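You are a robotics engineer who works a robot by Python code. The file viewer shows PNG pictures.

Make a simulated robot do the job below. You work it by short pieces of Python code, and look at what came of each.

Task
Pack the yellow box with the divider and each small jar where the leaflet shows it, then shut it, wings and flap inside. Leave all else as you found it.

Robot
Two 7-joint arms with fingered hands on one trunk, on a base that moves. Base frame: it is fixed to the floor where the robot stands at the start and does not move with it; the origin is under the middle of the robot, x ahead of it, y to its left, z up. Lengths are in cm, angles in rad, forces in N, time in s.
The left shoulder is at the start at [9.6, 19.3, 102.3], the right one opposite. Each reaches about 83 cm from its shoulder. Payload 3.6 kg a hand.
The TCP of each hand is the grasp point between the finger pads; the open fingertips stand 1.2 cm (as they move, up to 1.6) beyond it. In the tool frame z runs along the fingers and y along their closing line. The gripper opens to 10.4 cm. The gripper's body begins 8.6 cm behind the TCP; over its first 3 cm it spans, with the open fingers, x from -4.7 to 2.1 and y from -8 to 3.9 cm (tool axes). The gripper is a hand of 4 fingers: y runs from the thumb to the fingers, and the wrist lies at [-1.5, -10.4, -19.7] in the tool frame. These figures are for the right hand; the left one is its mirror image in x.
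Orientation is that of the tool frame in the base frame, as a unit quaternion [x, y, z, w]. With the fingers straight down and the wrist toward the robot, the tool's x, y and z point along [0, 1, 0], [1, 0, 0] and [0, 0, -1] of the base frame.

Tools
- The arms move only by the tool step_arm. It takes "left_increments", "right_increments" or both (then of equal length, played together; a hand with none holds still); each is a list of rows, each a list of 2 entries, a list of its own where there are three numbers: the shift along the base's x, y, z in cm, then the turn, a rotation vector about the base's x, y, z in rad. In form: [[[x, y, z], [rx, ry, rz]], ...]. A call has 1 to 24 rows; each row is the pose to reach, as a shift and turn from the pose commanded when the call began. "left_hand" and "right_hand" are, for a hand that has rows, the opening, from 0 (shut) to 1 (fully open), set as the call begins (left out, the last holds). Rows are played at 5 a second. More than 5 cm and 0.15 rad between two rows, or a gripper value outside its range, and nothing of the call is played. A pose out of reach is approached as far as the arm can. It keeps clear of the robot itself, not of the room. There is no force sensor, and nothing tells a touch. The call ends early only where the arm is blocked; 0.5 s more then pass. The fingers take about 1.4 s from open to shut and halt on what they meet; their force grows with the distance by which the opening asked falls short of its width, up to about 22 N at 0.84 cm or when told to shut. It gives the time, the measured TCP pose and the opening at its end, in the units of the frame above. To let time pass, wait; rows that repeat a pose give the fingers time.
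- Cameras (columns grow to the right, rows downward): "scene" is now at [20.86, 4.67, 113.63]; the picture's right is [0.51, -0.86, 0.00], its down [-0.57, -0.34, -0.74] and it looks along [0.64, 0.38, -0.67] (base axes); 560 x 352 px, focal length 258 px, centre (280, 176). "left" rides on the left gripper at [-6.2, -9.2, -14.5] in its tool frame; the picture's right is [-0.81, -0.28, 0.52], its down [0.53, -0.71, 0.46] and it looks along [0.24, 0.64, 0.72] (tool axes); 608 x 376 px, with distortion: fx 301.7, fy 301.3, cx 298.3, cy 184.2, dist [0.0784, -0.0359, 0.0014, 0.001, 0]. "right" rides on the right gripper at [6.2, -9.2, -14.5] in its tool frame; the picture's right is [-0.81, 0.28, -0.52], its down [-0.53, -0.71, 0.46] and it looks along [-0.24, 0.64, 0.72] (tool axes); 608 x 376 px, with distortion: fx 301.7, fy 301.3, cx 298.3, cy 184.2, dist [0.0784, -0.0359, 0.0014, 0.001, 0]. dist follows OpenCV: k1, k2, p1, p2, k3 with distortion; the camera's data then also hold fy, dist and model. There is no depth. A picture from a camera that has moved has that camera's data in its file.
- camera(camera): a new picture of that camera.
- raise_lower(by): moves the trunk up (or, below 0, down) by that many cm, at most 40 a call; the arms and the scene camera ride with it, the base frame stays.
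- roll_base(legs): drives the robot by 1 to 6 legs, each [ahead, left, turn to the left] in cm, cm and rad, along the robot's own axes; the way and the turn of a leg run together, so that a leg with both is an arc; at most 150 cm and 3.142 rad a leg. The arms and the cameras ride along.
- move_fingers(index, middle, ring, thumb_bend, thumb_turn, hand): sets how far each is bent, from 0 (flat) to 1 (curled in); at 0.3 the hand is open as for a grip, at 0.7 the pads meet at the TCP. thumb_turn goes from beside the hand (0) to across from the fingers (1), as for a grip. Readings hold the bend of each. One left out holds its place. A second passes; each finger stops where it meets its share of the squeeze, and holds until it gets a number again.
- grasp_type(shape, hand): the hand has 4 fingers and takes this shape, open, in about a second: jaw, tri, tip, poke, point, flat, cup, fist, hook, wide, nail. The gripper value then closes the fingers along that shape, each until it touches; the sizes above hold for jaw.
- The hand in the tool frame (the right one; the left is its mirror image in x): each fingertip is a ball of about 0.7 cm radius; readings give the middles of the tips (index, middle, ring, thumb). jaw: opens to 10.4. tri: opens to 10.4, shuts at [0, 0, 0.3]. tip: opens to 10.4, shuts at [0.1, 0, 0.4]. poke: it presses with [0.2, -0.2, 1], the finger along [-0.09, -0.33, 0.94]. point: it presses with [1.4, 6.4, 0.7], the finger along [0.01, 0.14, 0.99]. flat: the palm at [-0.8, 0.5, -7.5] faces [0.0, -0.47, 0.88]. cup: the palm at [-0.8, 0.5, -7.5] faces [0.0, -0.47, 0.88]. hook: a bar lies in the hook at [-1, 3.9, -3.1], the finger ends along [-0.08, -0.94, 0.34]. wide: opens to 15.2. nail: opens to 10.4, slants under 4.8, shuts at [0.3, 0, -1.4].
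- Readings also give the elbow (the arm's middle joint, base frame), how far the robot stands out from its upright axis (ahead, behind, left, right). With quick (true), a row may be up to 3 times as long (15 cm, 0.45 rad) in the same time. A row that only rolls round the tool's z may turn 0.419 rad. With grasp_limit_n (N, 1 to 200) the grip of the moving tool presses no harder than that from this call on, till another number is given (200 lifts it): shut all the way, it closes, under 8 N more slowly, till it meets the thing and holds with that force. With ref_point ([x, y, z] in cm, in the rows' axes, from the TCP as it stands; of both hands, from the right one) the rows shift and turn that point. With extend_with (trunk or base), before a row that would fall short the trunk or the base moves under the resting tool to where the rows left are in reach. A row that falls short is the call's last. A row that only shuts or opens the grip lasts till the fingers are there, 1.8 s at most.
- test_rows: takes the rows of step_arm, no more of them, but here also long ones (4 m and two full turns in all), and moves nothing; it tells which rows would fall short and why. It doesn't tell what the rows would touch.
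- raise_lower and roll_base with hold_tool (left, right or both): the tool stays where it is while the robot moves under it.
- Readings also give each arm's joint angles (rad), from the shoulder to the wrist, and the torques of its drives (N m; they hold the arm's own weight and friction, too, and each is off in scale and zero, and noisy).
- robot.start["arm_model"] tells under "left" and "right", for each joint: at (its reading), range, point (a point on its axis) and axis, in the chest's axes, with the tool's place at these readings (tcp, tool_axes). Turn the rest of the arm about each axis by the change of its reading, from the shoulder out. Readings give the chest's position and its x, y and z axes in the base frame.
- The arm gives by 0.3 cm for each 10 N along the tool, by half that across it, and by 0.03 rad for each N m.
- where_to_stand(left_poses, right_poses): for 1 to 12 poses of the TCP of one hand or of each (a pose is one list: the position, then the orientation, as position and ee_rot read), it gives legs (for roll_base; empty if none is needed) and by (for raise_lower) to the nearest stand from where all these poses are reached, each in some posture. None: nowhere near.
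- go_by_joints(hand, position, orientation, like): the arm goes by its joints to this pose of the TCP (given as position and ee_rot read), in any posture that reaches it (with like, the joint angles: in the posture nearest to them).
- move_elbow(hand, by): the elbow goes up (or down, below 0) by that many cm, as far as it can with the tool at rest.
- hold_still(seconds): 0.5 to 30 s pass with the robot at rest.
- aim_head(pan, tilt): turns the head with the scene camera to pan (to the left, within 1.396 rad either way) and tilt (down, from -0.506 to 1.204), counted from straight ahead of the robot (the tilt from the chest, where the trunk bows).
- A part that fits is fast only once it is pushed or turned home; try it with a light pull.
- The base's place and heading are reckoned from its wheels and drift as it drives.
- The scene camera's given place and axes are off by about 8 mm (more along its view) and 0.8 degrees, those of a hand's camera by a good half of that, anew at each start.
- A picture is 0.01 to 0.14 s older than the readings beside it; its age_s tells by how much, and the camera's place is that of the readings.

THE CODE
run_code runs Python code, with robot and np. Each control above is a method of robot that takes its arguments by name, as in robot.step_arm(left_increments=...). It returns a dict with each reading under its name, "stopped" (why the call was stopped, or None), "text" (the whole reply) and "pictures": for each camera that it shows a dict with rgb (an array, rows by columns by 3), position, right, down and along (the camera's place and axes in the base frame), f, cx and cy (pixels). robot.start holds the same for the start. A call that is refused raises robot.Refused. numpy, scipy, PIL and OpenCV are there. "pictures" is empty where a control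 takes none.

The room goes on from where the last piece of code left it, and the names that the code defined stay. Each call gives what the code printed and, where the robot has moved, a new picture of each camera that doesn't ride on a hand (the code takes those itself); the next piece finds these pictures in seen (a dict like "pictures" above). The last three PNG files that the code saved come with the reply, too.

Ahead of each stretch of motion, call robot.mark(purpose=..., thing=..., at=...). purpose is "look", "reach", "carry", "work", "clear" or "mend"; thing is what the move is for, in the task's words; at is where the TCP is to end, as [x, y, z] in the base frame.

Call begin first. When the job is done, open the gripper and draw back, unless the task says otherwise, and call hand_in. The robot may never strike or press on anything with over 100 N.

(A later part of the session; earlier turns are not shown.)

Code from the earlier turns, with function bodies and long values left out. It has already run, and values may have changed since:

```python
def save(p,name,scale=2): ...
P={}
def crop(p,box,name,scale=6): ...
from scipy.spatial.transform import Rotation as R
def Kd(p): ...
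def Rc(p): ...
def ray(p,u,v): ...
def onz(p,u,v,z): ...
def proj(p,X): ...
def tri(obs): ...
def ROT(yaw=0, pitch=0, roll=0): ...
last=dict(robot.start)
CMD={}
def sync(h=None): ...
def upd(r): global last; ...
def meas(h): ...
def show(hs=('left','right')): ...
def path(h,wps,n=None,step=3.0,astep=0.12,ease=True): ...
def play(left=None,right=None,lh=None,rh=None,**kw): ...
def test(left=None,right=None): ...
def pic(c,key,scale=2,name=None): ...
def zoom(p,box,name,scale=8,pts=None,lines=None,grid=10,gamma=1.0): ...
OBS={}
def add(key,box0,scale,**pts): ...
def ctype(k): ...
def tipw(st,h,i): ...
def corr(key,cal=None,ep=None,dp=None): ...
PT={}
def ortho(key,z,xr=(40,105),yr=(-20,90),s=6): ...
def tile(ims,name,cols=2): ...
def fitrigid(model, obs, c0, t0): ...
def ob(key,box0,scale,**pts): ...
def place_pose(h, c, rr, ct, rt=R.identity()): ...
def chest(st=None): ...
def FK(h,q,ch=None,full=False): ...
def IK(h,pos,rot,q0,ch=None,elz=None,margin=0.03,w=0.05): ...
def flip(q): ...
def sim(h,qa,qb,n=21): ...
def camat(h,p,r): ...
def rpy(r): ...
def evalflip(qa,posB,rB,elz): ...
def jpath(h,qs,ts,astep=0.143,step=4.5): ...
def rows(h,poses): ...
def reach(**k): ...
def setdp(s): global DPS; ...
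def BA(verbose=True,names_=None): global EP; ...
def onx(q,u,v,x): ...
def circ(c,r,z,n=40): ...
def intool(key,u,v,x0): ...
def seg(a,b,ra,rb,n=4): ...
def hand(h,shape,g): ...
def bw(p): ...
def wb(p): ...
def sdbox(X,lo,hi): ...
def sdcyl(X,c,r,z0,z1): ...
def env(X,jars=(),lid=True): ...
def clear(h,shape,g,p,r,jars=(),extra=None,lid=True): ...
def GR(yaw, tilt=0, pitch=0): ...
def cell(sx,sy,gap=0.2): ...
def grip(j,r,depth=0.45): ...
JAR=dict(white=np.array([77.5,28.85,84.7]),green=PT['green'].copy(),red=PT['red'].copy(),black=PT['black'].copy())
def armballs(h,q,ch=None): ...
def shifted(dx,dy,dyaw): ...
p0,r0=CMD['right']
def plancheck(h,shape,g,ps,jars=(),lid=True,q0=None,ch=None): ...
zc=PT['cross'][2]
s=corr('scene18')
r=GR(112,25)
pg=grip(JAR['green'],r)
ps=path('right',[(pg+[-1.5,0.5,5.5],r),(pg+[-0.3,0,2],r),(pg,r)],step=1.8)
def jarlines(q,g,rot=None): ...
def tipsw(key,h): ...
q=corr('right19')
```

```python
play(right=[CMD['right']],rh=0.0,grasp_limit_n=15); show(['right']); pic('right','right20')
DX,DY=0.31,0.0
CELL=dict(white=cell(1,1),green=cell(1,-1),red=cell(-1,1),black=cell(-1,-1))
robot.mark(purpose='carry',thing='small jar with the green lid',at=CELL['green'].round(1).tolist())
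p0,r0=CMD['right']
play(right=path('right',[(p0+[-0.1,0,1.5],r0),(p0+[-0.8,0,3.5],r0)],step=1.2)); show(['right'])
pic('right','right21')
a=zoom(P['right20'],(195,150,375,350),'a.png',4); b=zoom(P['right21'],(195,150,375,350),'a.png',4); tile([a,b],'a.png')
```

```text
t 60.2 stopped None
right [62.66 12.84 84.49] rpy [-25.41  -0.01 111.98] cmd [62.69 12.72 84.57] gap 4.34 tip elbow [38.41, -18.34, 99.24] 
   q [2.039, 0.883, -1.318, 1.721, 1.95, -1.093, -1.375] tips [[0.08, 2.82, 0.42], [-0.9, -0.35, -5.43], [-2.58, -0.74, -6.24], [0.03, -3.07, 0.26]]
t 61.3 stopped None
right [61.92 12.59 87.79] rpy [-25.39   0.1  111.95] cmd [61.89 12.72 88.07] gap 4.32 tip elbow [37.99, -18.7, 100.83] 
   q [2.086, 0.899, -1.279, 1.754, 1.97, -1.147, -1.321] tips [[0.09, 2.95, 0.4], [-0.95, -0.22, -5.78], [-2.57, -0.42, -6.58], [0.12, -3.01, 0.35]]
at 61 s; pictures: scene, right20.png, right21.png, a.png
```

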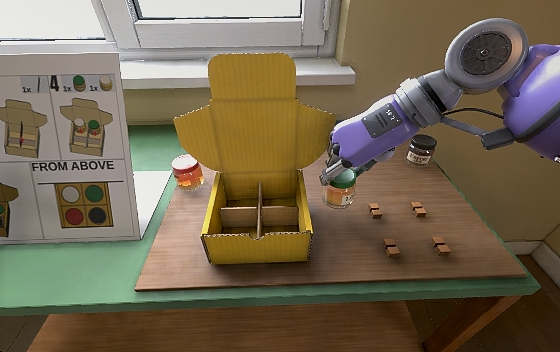

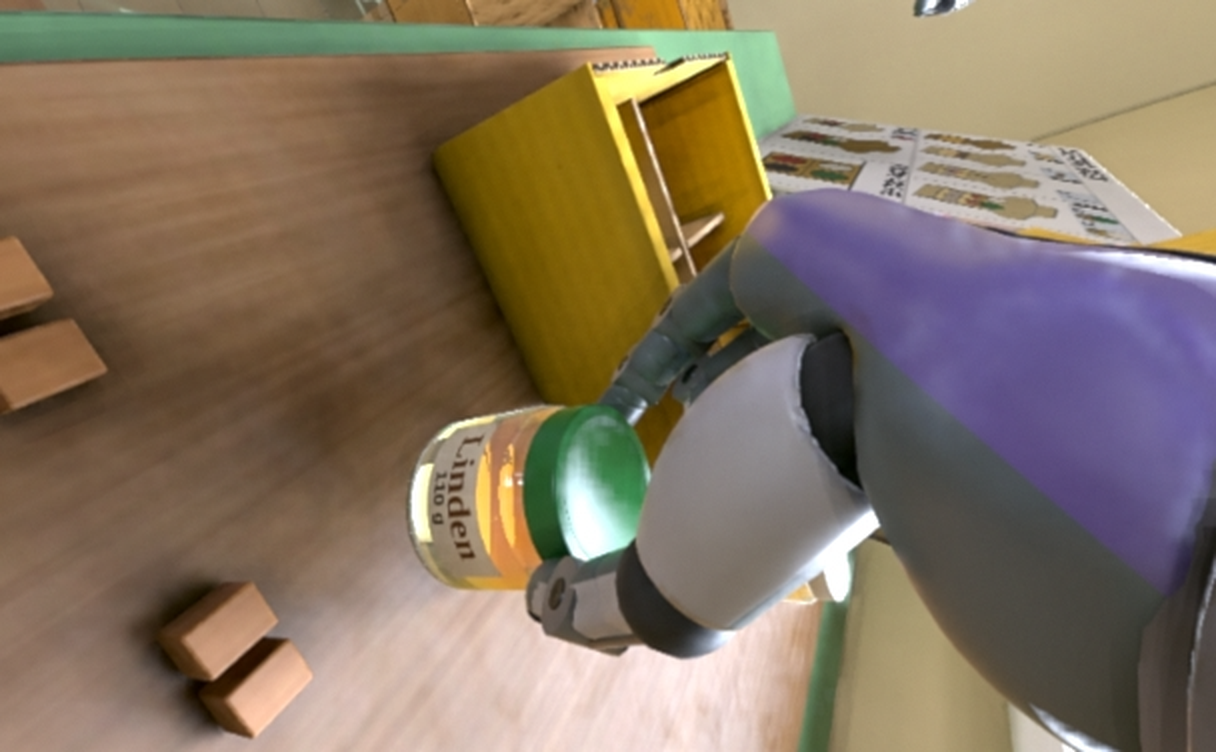

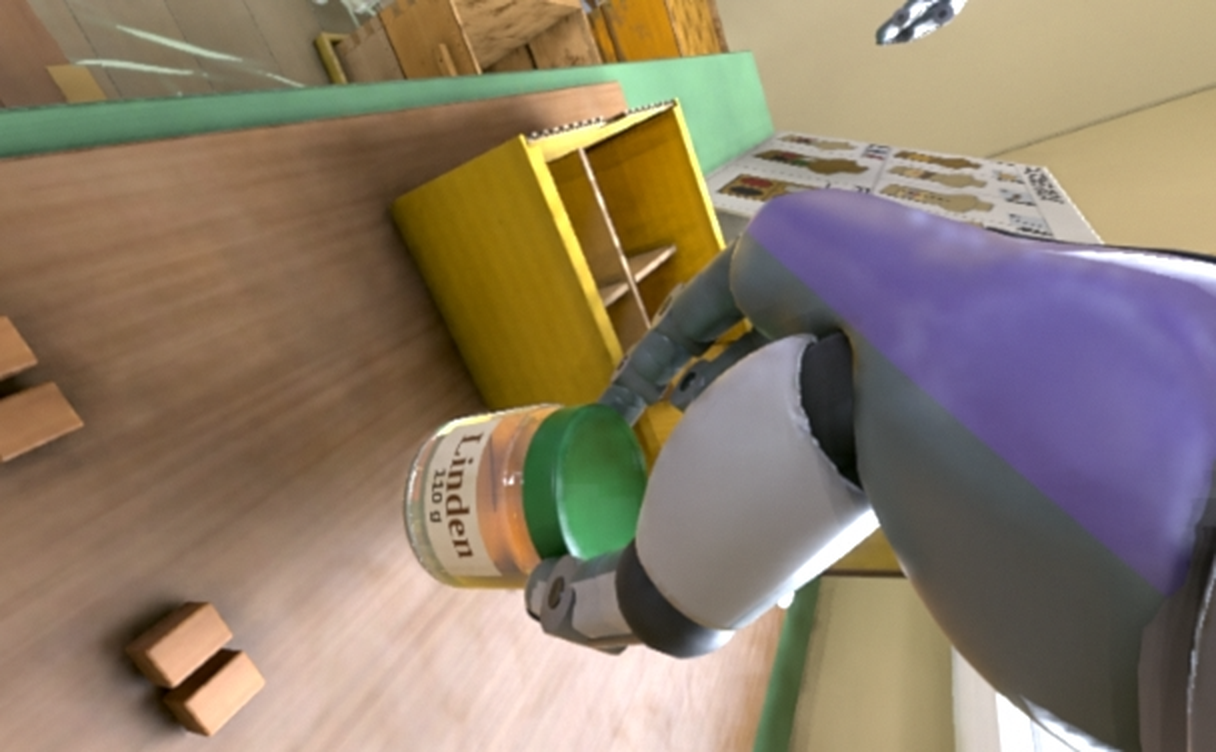

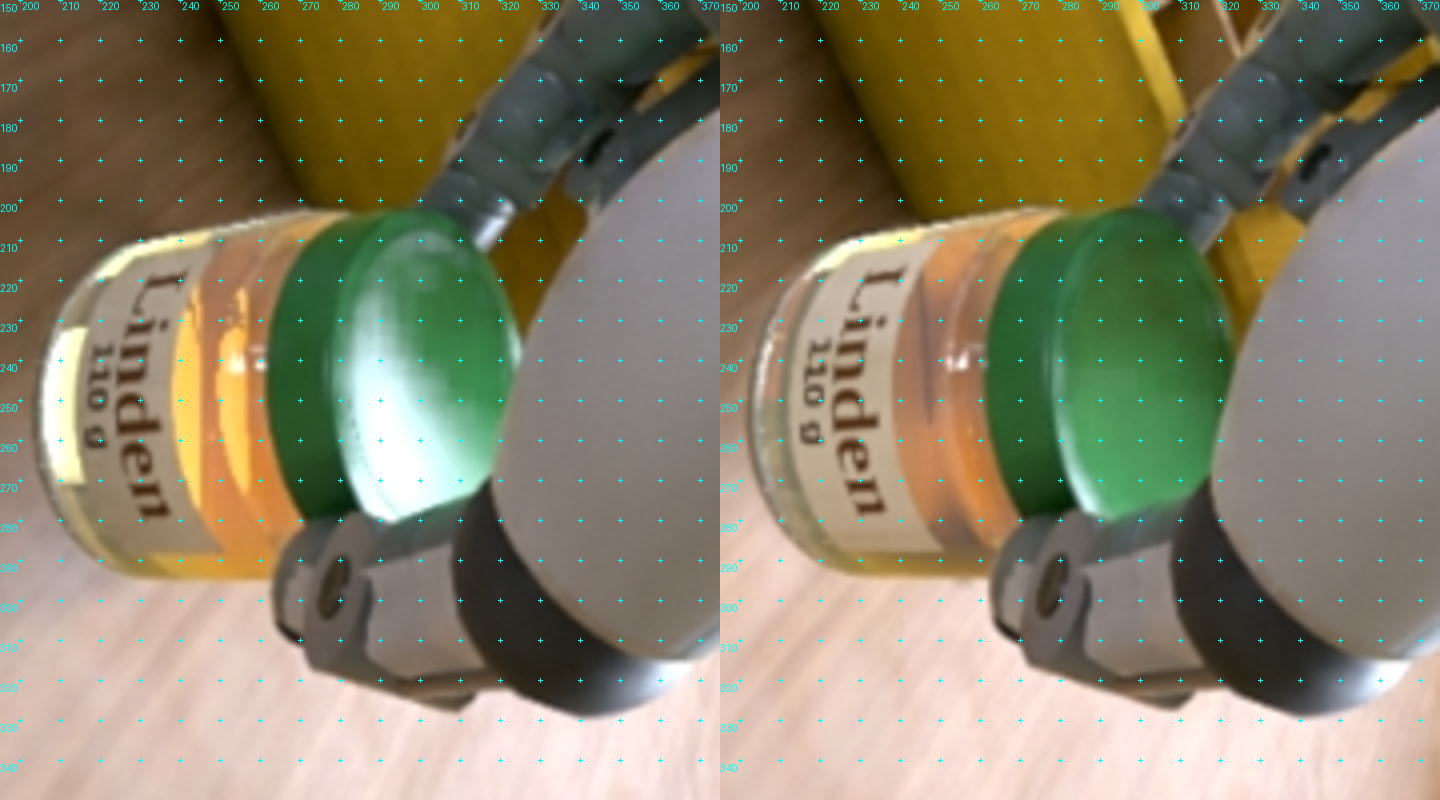

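```python
def cellxy(sx,sy,gx,gy,z): return bw([DX+sx*(2.8+gx),DY+sy*(2.8+gy),z])
OFF=GR(112,25).inv().apply([0.16,-0.02,0.12])   # jar top in the tool frame
def at(j,r): return (np.array(j,float)-r.apply(OFF),r)
def jarclear(ps,jars=()):
    B=np.vstack([circ([0,0],2.3,z,13) for z in (-0.4,-2,-3.7,-5.45)]); m=[]
    for p,r in ps:
        D=env(B+p+r.apply(OFF),jars); k=min(D,key=lambda k:D[k].min()); m.append((round(float(D[k].min())-0.35,2),k))
    print('jar clearance',min(m)); return min(m)[0]
rp=GR(46.5,25)
ps=path('right',[at([60.3,13.8,92.6],GR(98,25)),at([59.8,19.5,93.4],GR(68,25)),at(cellxy(1,-1,0.2,0.45,92.6),rp),at(cellxy(1,-1,0.3,0.45,90.2),rp)],step=2.2,astep=0.11)
c1=plancheck('right','tip',4.6,ps); c2=jarclear(ps)
if reach(right=ps) and c1>0.1 and c2>0.15:
    play(right=ps); show(['right']); pic('right','right22'); pic('scene','scene22',3)
```

```text
min clearance (0.1, 'lid', 28) row 13 of 14
jar clearance (0.66, 'lid')
every row is in reach
right fingertips at the last pose, as now bent (base frame): [[63.9, 25.0, 89.6], [60.5, 24.0, 95.6], [61.2, 23.1, 97.0], [59.8, 20.7, 89.7]]
at 61 s; pictures: scene
```

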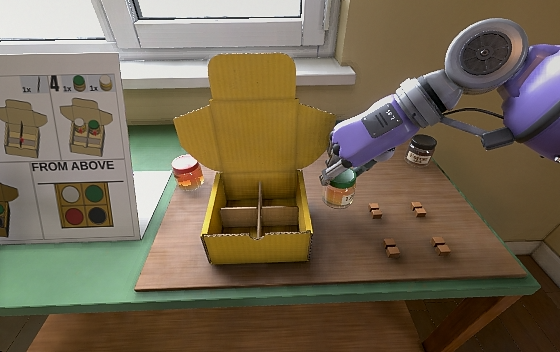

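```python
def handoverlay(key,h,shape,g,box,name,scale=8):
    q=corr(key); st=P[key]['state']; p=np.array(st[h+'_position']); r=R.from_quat(st[h+'_ee_rot']); S=hand(h,shape,g); X=p+r.apply(S[:,:3]); L=[]
    for x,rad in zip(X,S[:,3]):
        d=x-q['position']; d/=np.linalg.norm(d); a=np.cross(d,[0,0,1]); a/=np.linalg.norm(a); b=np.cross(d,a); t=np.linspace(0,2*np.pi,16)
        L.append(proj(q,x+rad*(np.outer(np.cos(t),a)+np.outer(np.sin(t),b))))
    return zoom(P[key],box,name,scale,lines=L,grid=0)
a=handoverlay('scene18','right','tip',10.2,(245,70,385,190),'a.png',6); b=zoom(P['scene18'],(245,70,385,190),'b.png',6)
c_=handoverlay('scene19','right','tip',6.8,(290,100,430,220),'a.png',6); d=zoom(P['scene19'],(290,100,430,220),'b.png',6)
tile([a,b,c_,d],'a.png')
import os; os.remove('b.png')
```

```text
at 61 s; pictures: a.png
```

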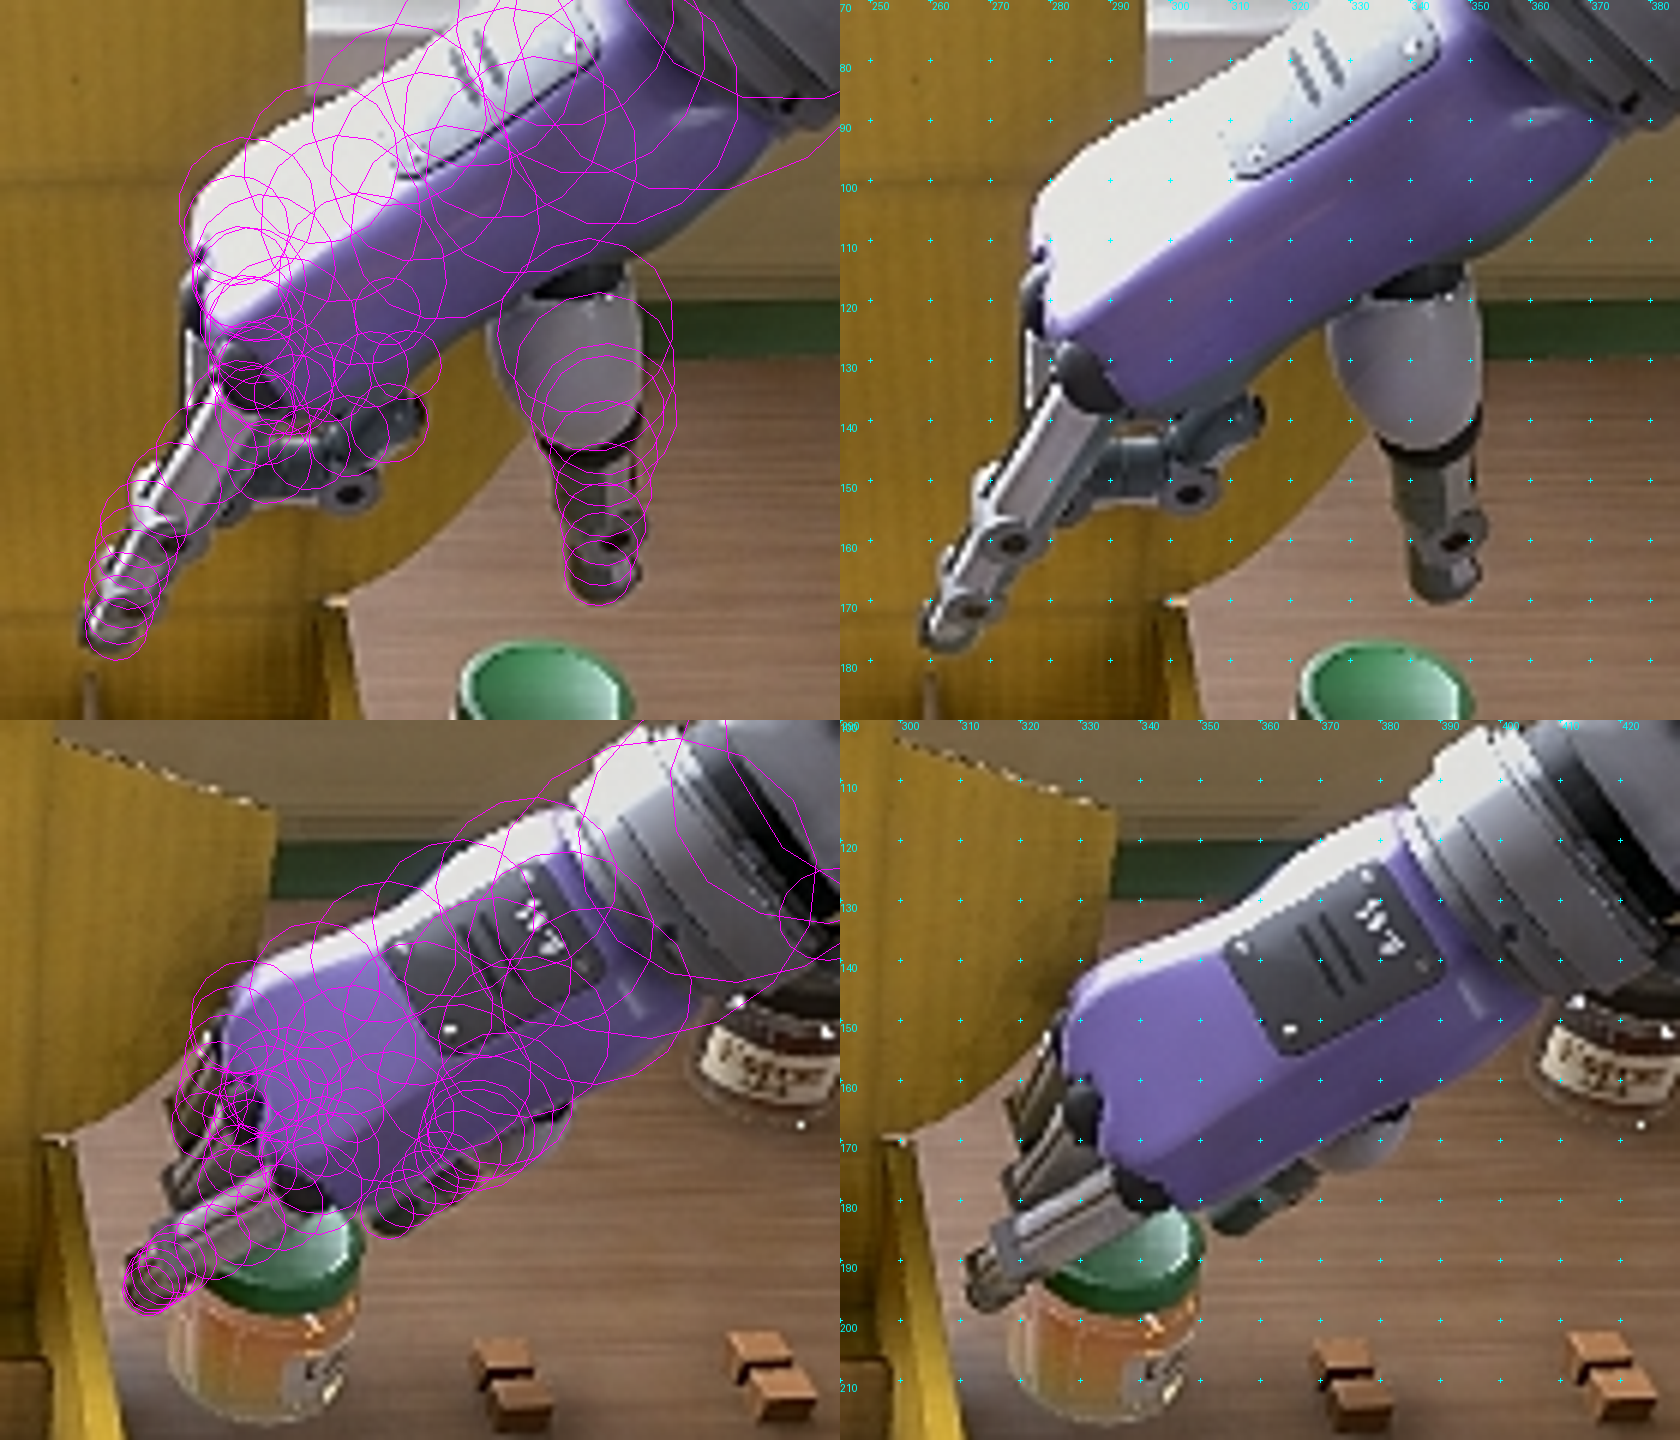

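```python
def parts(h,shape,g,p,r,jars=()):
    S=hand(h,shape,g); X=p+r.apply(S[:,:3]); D=env(X,jars); return {k:round(float((D[k]-S[:,3]).min()),2) for k in D if (D[k]-S[:,3]).min()<1.0}
for yaw in (46,50,54,58):
  for tilt in (25,28):
    r=GR(yaw,tilt); print(yaw,tilt,parts('right','tip',5.2,*at(cellxy(1,-1,0.2,0.15,85.05),r)))
```

```text
46 25 {'wallR': 0.82, 'back': 0.44, 'div': 0.2, 'lid': 0.19}
46 28 {'wallR': 0.86, 'back': 0.42, 'div': 0.2, 'lid': 0.35}
50 25 {'wallR': 0.6, 'back': 0.61, 'div': 0.14, 'lid': 0.26}
50 28 {'wallR': 0.63, 'back': 0.59, 'div': 0.14, 'lid': 0.42}
54 25 {'wallR': 0.38, 'back': 0.8, 'div': 0.11, 'lid': 0.34}
54 28 {'wallR': 0.42, 'back': 0.77, 'div': 0.11, 'lid': 0.51}
58 25 {'wallR': 0.18, 'back': 0.99, 'div': 0.11, 'lid': 0.43}
58 28 {'wallR': 0.21, 'back': 0.97, 'div': 0.1, 'lid': 0.61}
at 61 s; pictures: none, as the robot has not moved
```

```python
rp=GR(52,26)
ps=path('right',[at([60.3,13.8,92.6],GR(98,25)),at([59.8,19.5,93.4],GR(70,25.5)),at(cellxy(1,-1,0.15,0.45,92.6),rp),at(cellxy(1,-1,0.3,0.45,90.2),rp)],step=2.2,astep=0.11)
c1=plancheck('right','tip',4.6,ps); c2=jarclear(ps)
if reach(right=ps) and c1>0.1 and c2>0.15:
    play(right=ps); show(['right']); pic('right','right22'); pic('scene','scene22',3)
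```

```text
min clearance (0.26, 'lid', 28) row 12 of 13
jar clearance (0.66, 'lid')
every row is in reach
right fingertips at the last pose, as now bent (base frame): [[63.7, 25.2, 89.6], [60.3, 23.9, 95.6], [61.1, 23.1, 97.0], [60.0, 20.5, 89.7]]
t 64.3 stopped None
right [61.7  23.   89.72] rpy [-26.07   0.07  52.  ] cmd [61.88 23.02 90.08] gap 4.31 tip elbow [44.53, -9.16, 106.55] 
   q [2.346, 0.524, -1.532, 2.025, 1.014, -1.299, 0.525] tips [[0.09, 2.95, 0.4], [-0.95, -0.22, -5.78], [-2.57, -0.42, -6.58], [0.12, -3.01, 0.35]]
at 64 s; pictures: scene, right22.png, scene22.png
```

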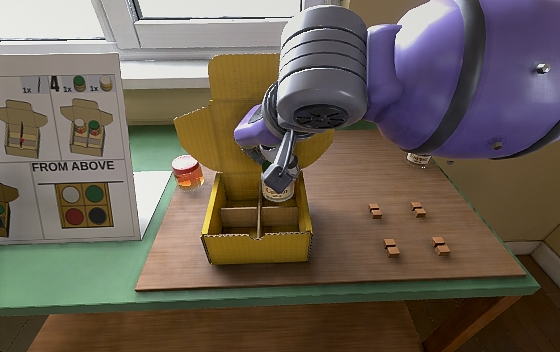

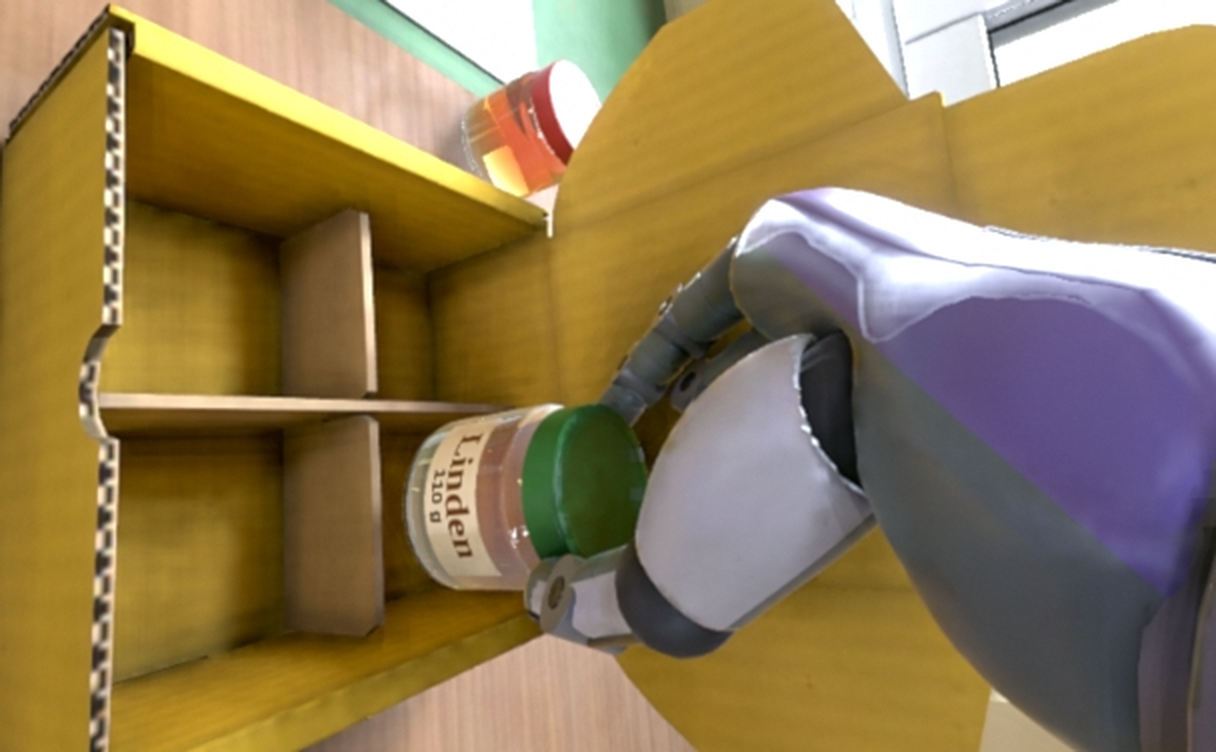

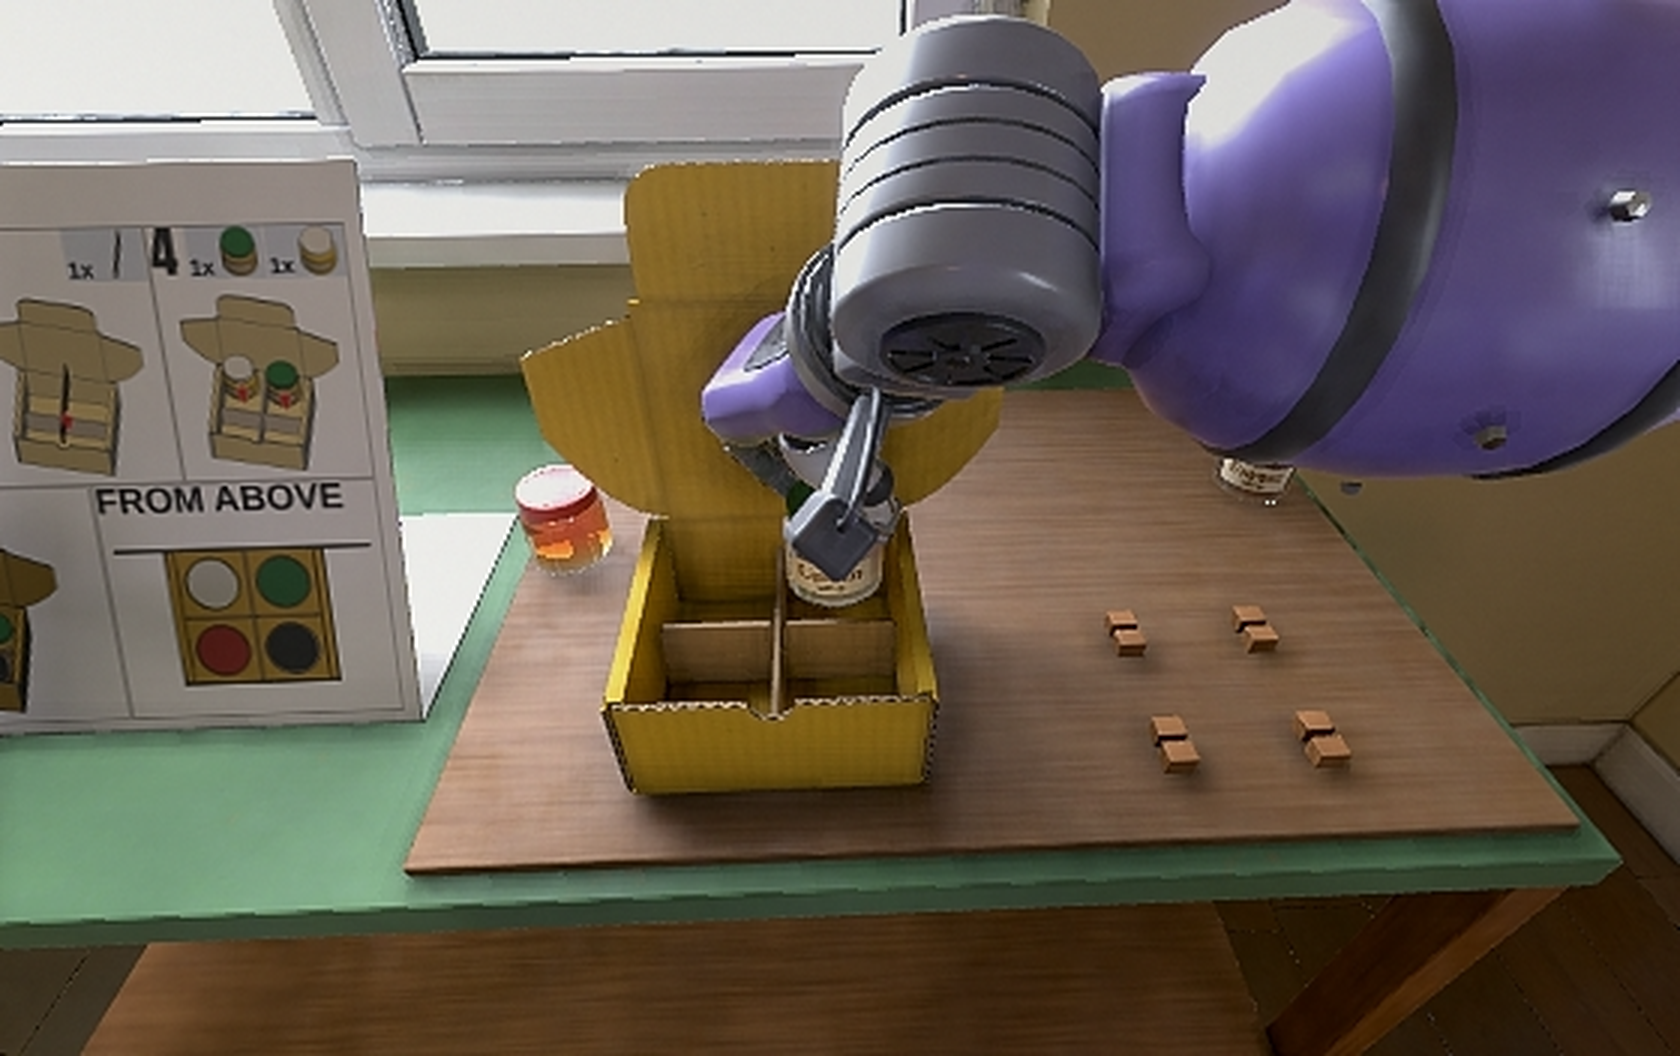

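```python
def divlines(q):
    L=[[[DX+s*.15,-6.2,83.68],[DX+s*.15,6.2,83.68]] for s in (1,-1)]+[[[DX-6.55,DY+s*.15,83.68],[DX+6.55,DY+s*.15,83.68]] for s in (1,-1)]+[[[-6.6,s*6.87,86.03],[6.9,s*6.87,86.03]] for s in (1,-1)]+[[[-6.86,-7,85.98],[-6.86,7,85.98]]]
    return [proj(q,bw(np.linspace(a,b,12))) for a,b in L]
p,r=meas('right'); jt=p+r.apply(OFF); print(wb(jt)-[DX,DY,0])
q=corr('right22'); zoom(P['right22'],(30,60,350,376),'a.png',4,lines=divlines(q)+jarlines(q,jt),gamma=0.7,grid=0)
q=corr('scene22'); zoom(P['scene22'],(230,150,330,240),'b.png',10,lines=divlines(q)+jarlines(q,jt)[3:],gamma=0.7,grid=0)
```

```text
[ 2.92 -3.26 89.84]
at 64 s; pictures: a.png, b.png
```

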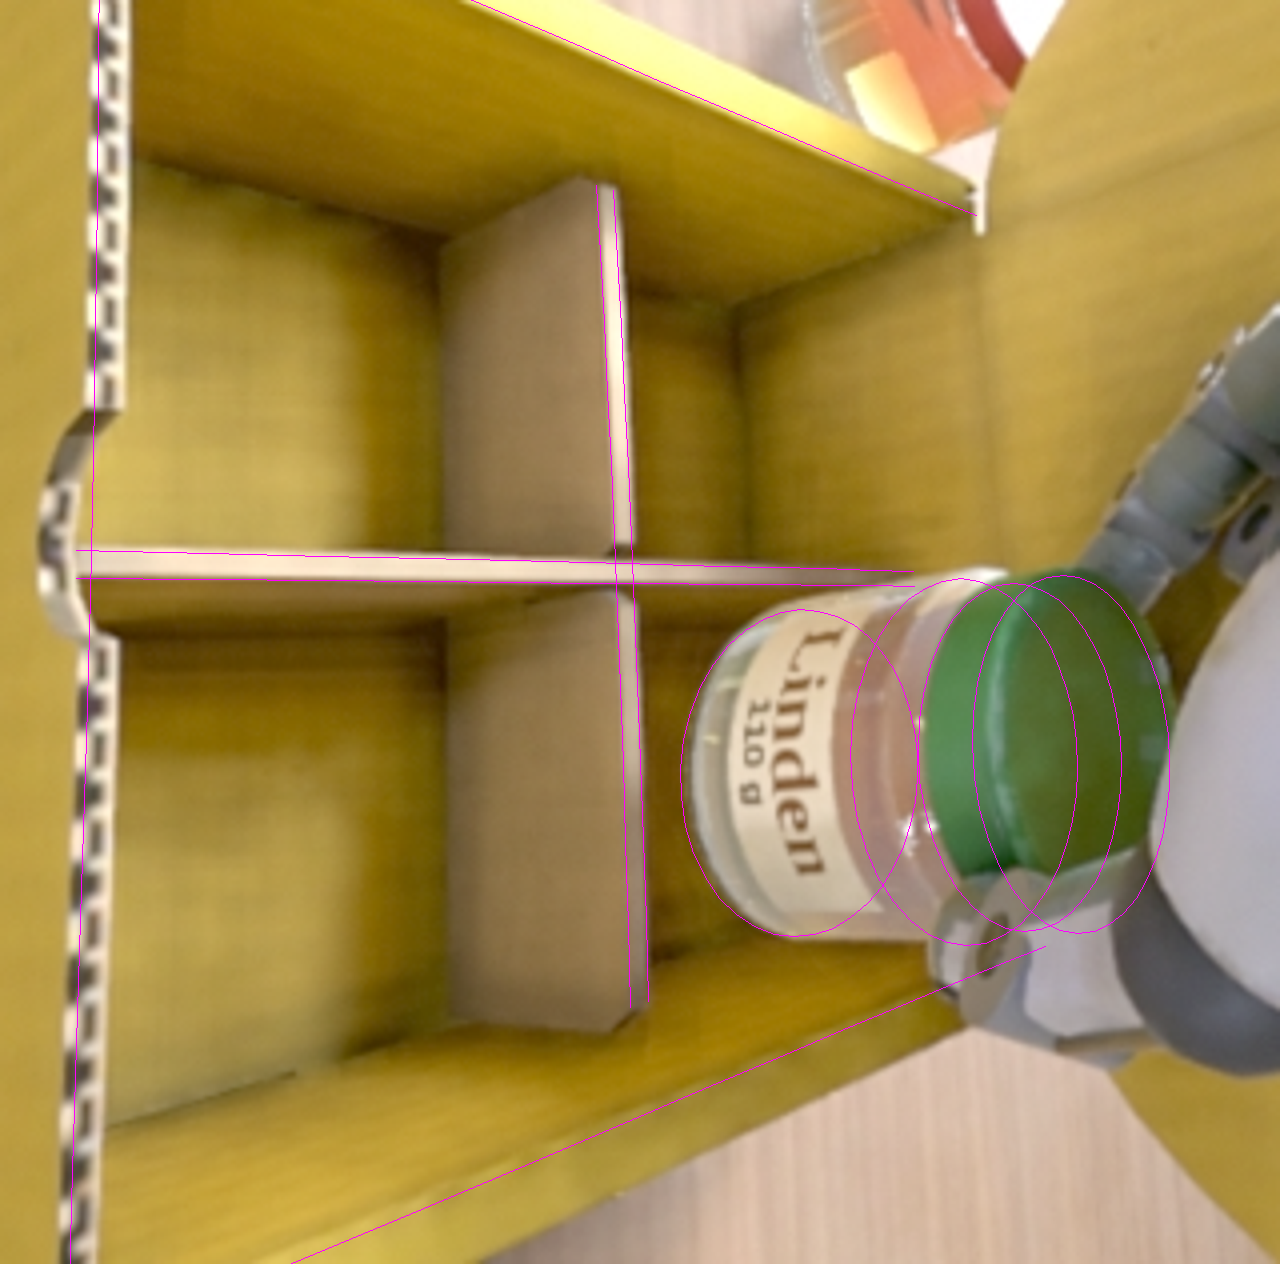

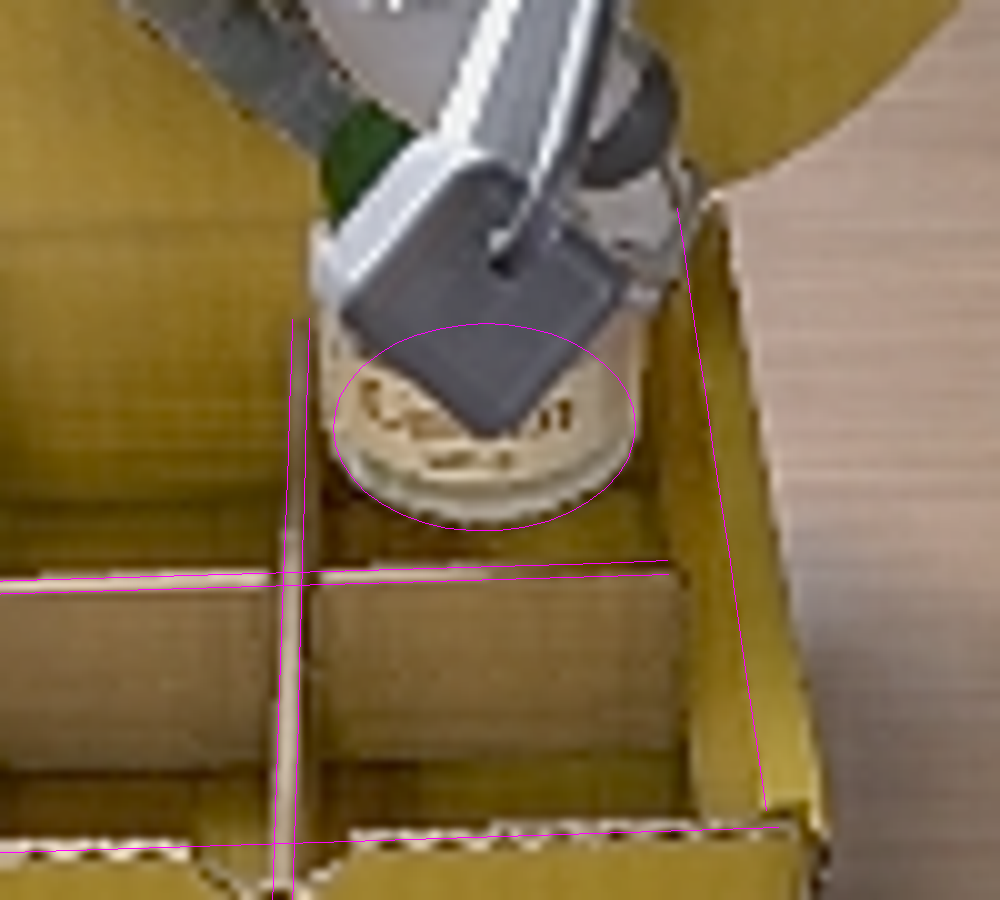

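```python
p0,r0=CMD['right']
ps=path('right',[(p0+[0.06,0,-1.5],r0),(p0+[0.03,0.12,-4.5],r0)],n=6)+[(p0+[0.03,0.12,-4.8],r0),(p0+[0.03,0.12,-5.05],r0)]
tq=last['right_joint torques']; play(right=ps); show(['right']); print(tq,last['right_joint torques'])
pic('right','right23'); pic('scene','scene23',3)
a=zoom(P['right22'],(195,150,375,350),'a.png',4); b=zoom(P['right23'],(195,150,375,350),'a.png',4); tile([a,b],'a.png')
```

```text
t 66.2 stopped None
right [61.79 23.17 84.78] rpy [-26.3    0.4   52.14] cmd [61.91 23.14 85.03] gap 4.31 tip elbow [45.08, -9.2, 103.45] 
   q [2.248, 0.518, -1.587, 2.037, 0.878, -1.269, 0.567] tips [[0.09, 2.95, 0.4], [-0.95, -0.22, -5.78], [-2.57, -0.42, -6.58], [0.12, -3.01, 0.35]]
[14.3, 0.78, 7.88, -1.26, -0.89, 0.39, 0.02] [13.34, 0.61, 7.68, -0.38, -0.69, 0.23, 0.1]
at 66 s; pictures: scene, right23.png, scene23.png, a.png
```

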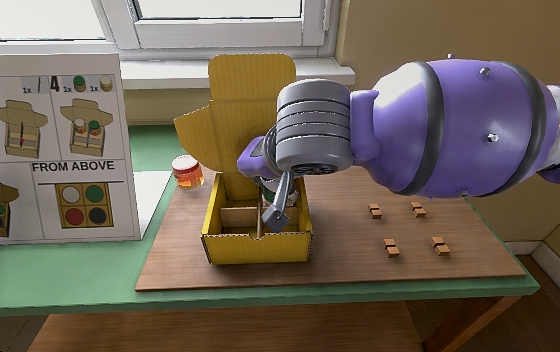

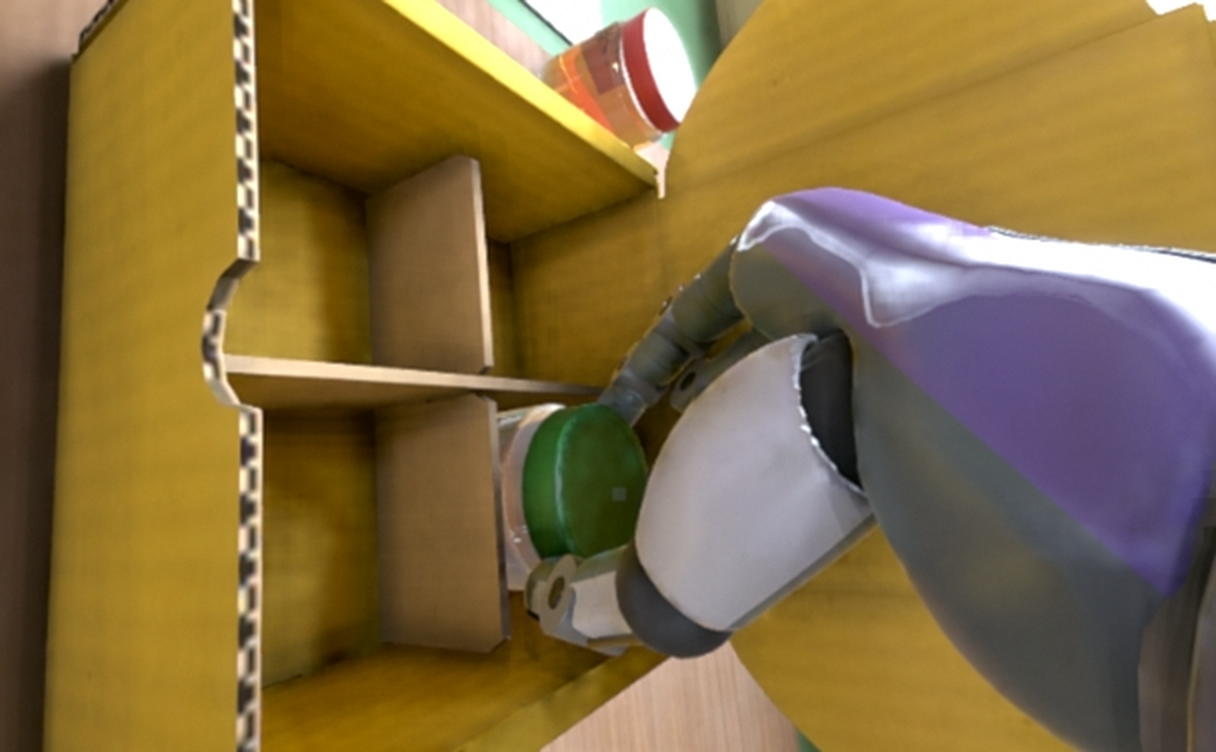

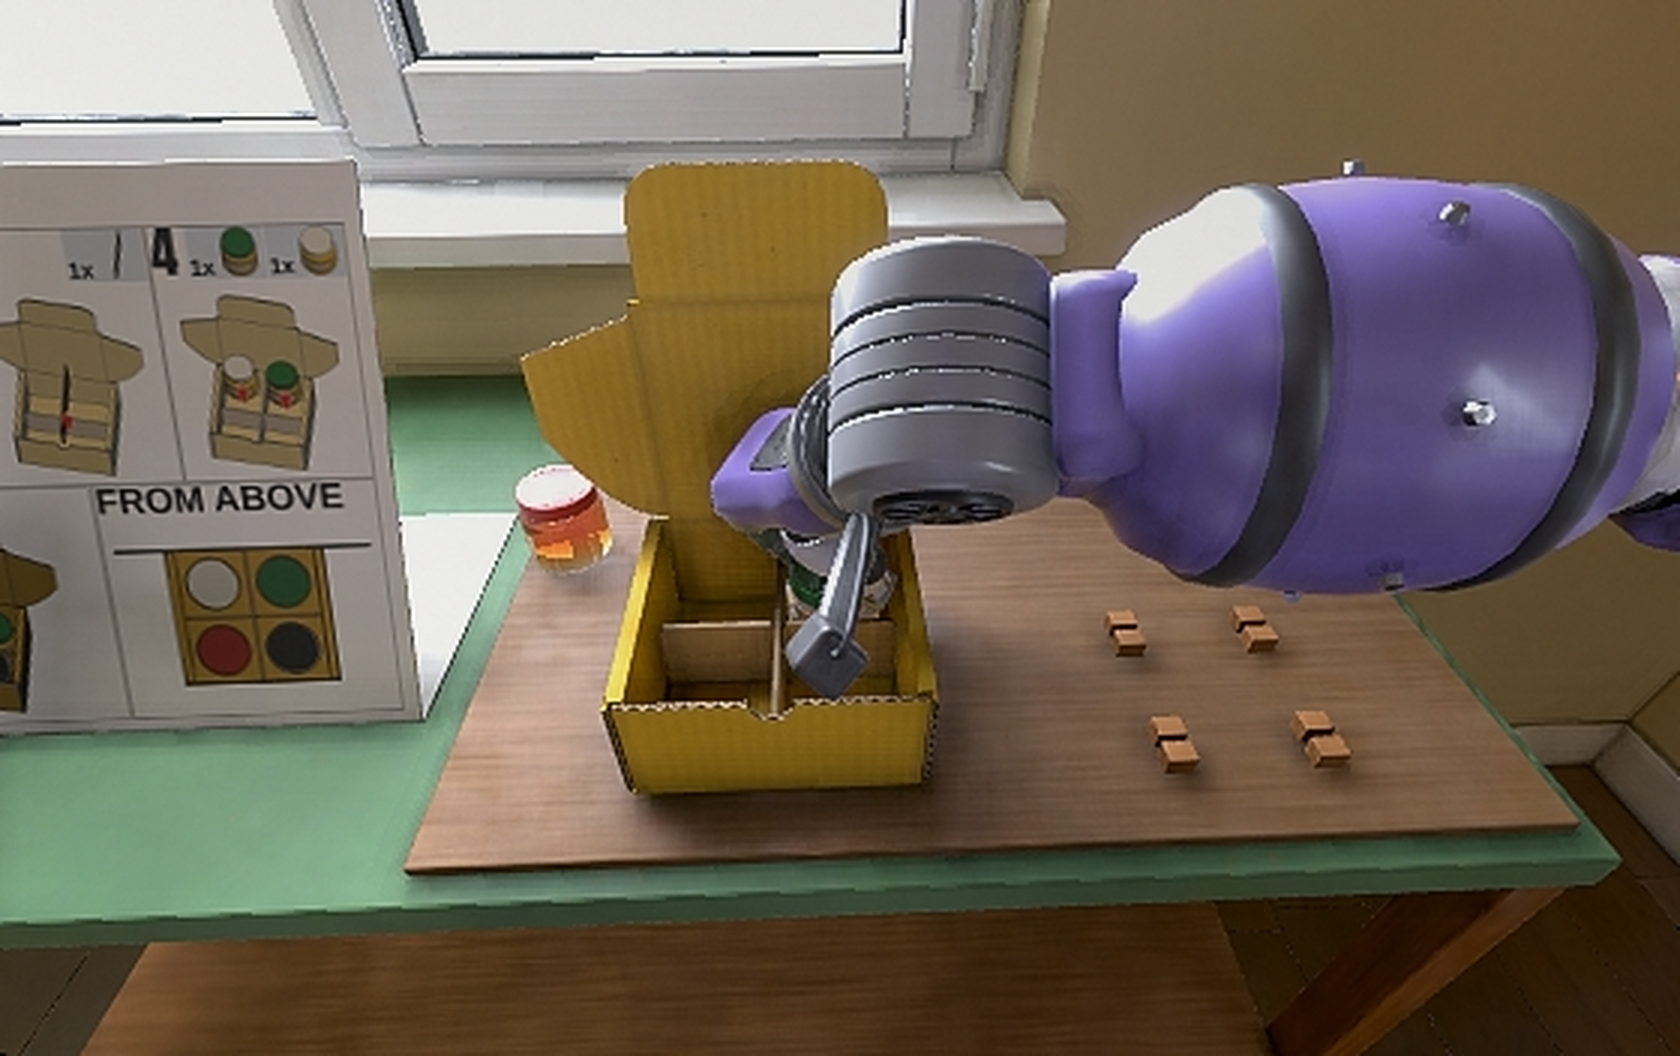

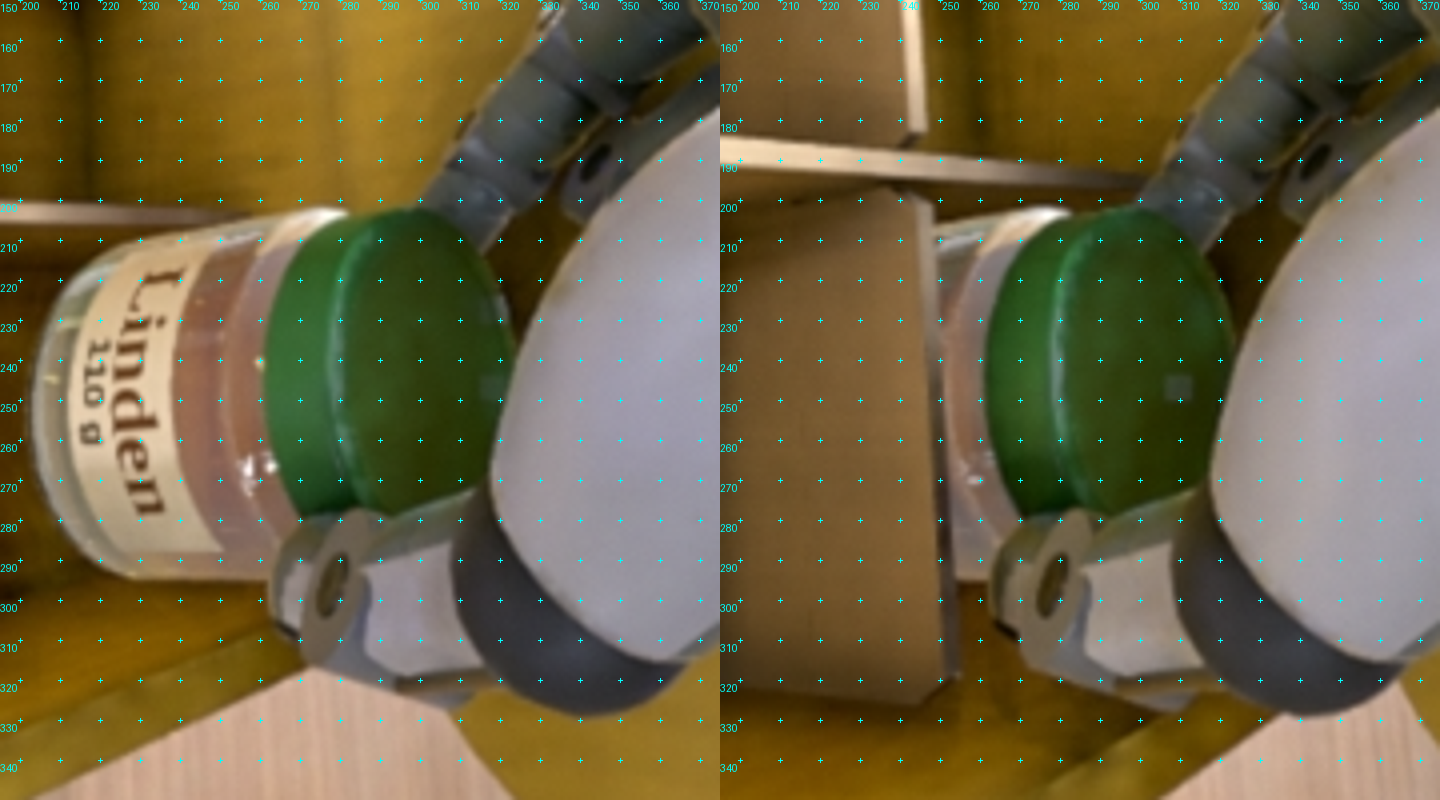

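```python
robot.mark(purpose='clear',thing='small jar with the green lid',at=[60.5,22,90])
p0,r0=CMD['right']
play(right=[(p0,r0)]*2+[(p0+[-0.03,0,0.4],r0),(p0+[-0.1,0,1.2],r0),(p0+[-0.4,0,2.6],r0),(p0+[-1.0,-0.3,4.5],r0)],rh=0.505); show(['right'])
pic('right','right24')
robot.mark(purpose='reach',thing='small jar with the white lid',at=[77.5,28.8,84.5])
ps=path('right',[([58.5,17,92.5],GR(50,17)),([58.5,9,93.5],GR(47,-5)),([63,2,93],GR(45,-28))],step=3.0)
c1=plancheck('right','tip',5.4,ps)
if reach(right=ps) and c1>0.5:
    play(right=ps); show(['right']); pic('right','right25'); pic('scene','scene25',3)
```

```text
t 68.5 stopped None
right [60.84 22.66 89.6 ] rpy [-26.3    0.4   52.14] cmd [60.91 22.84 89.53] gap 5.26 tip elbow [44.61, -9.37, 106.16] 
   q [2.327, 0.536, -1.525, 2.063, 0.995, -1.321, 0.541] tips [[0.01, 3.27, 0.38], [-0.95, -0.35, -4.64], [-2.45, -0.76, -5.59], [0.0, -3.47, 0.22]]
min clearance (1.92, 'lid', 28) row 0 of 11
every row is in reach
right fingertips at the last pose, as now bent (base frame): [[65.1, 4.4, 92.5], [64.8, -0.5, 96.6], [65.9, -2.0, 96.7], [60.4, -0.5, 92.6]]
t 71.1 stopped None
right [62.93  2.2  92.84] rpy [27.86  0.   45.59] cmd [63.  2. 93.] gap 5.25 tip elbow [36.28, -20.48, 102.35] 
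   q [2.149, 0.977, -1.244, 1.382, 2.121, -1.365, -0.225] tips [[0.01, 3.27, 0.38], [-0.95, -0.35, -4.64], [-2.45, -0.76, -5.59], [0.0, -3.47, 0.22]]
at 71 s; pictures: scene, right24.png, right25.png, scene25.png
```

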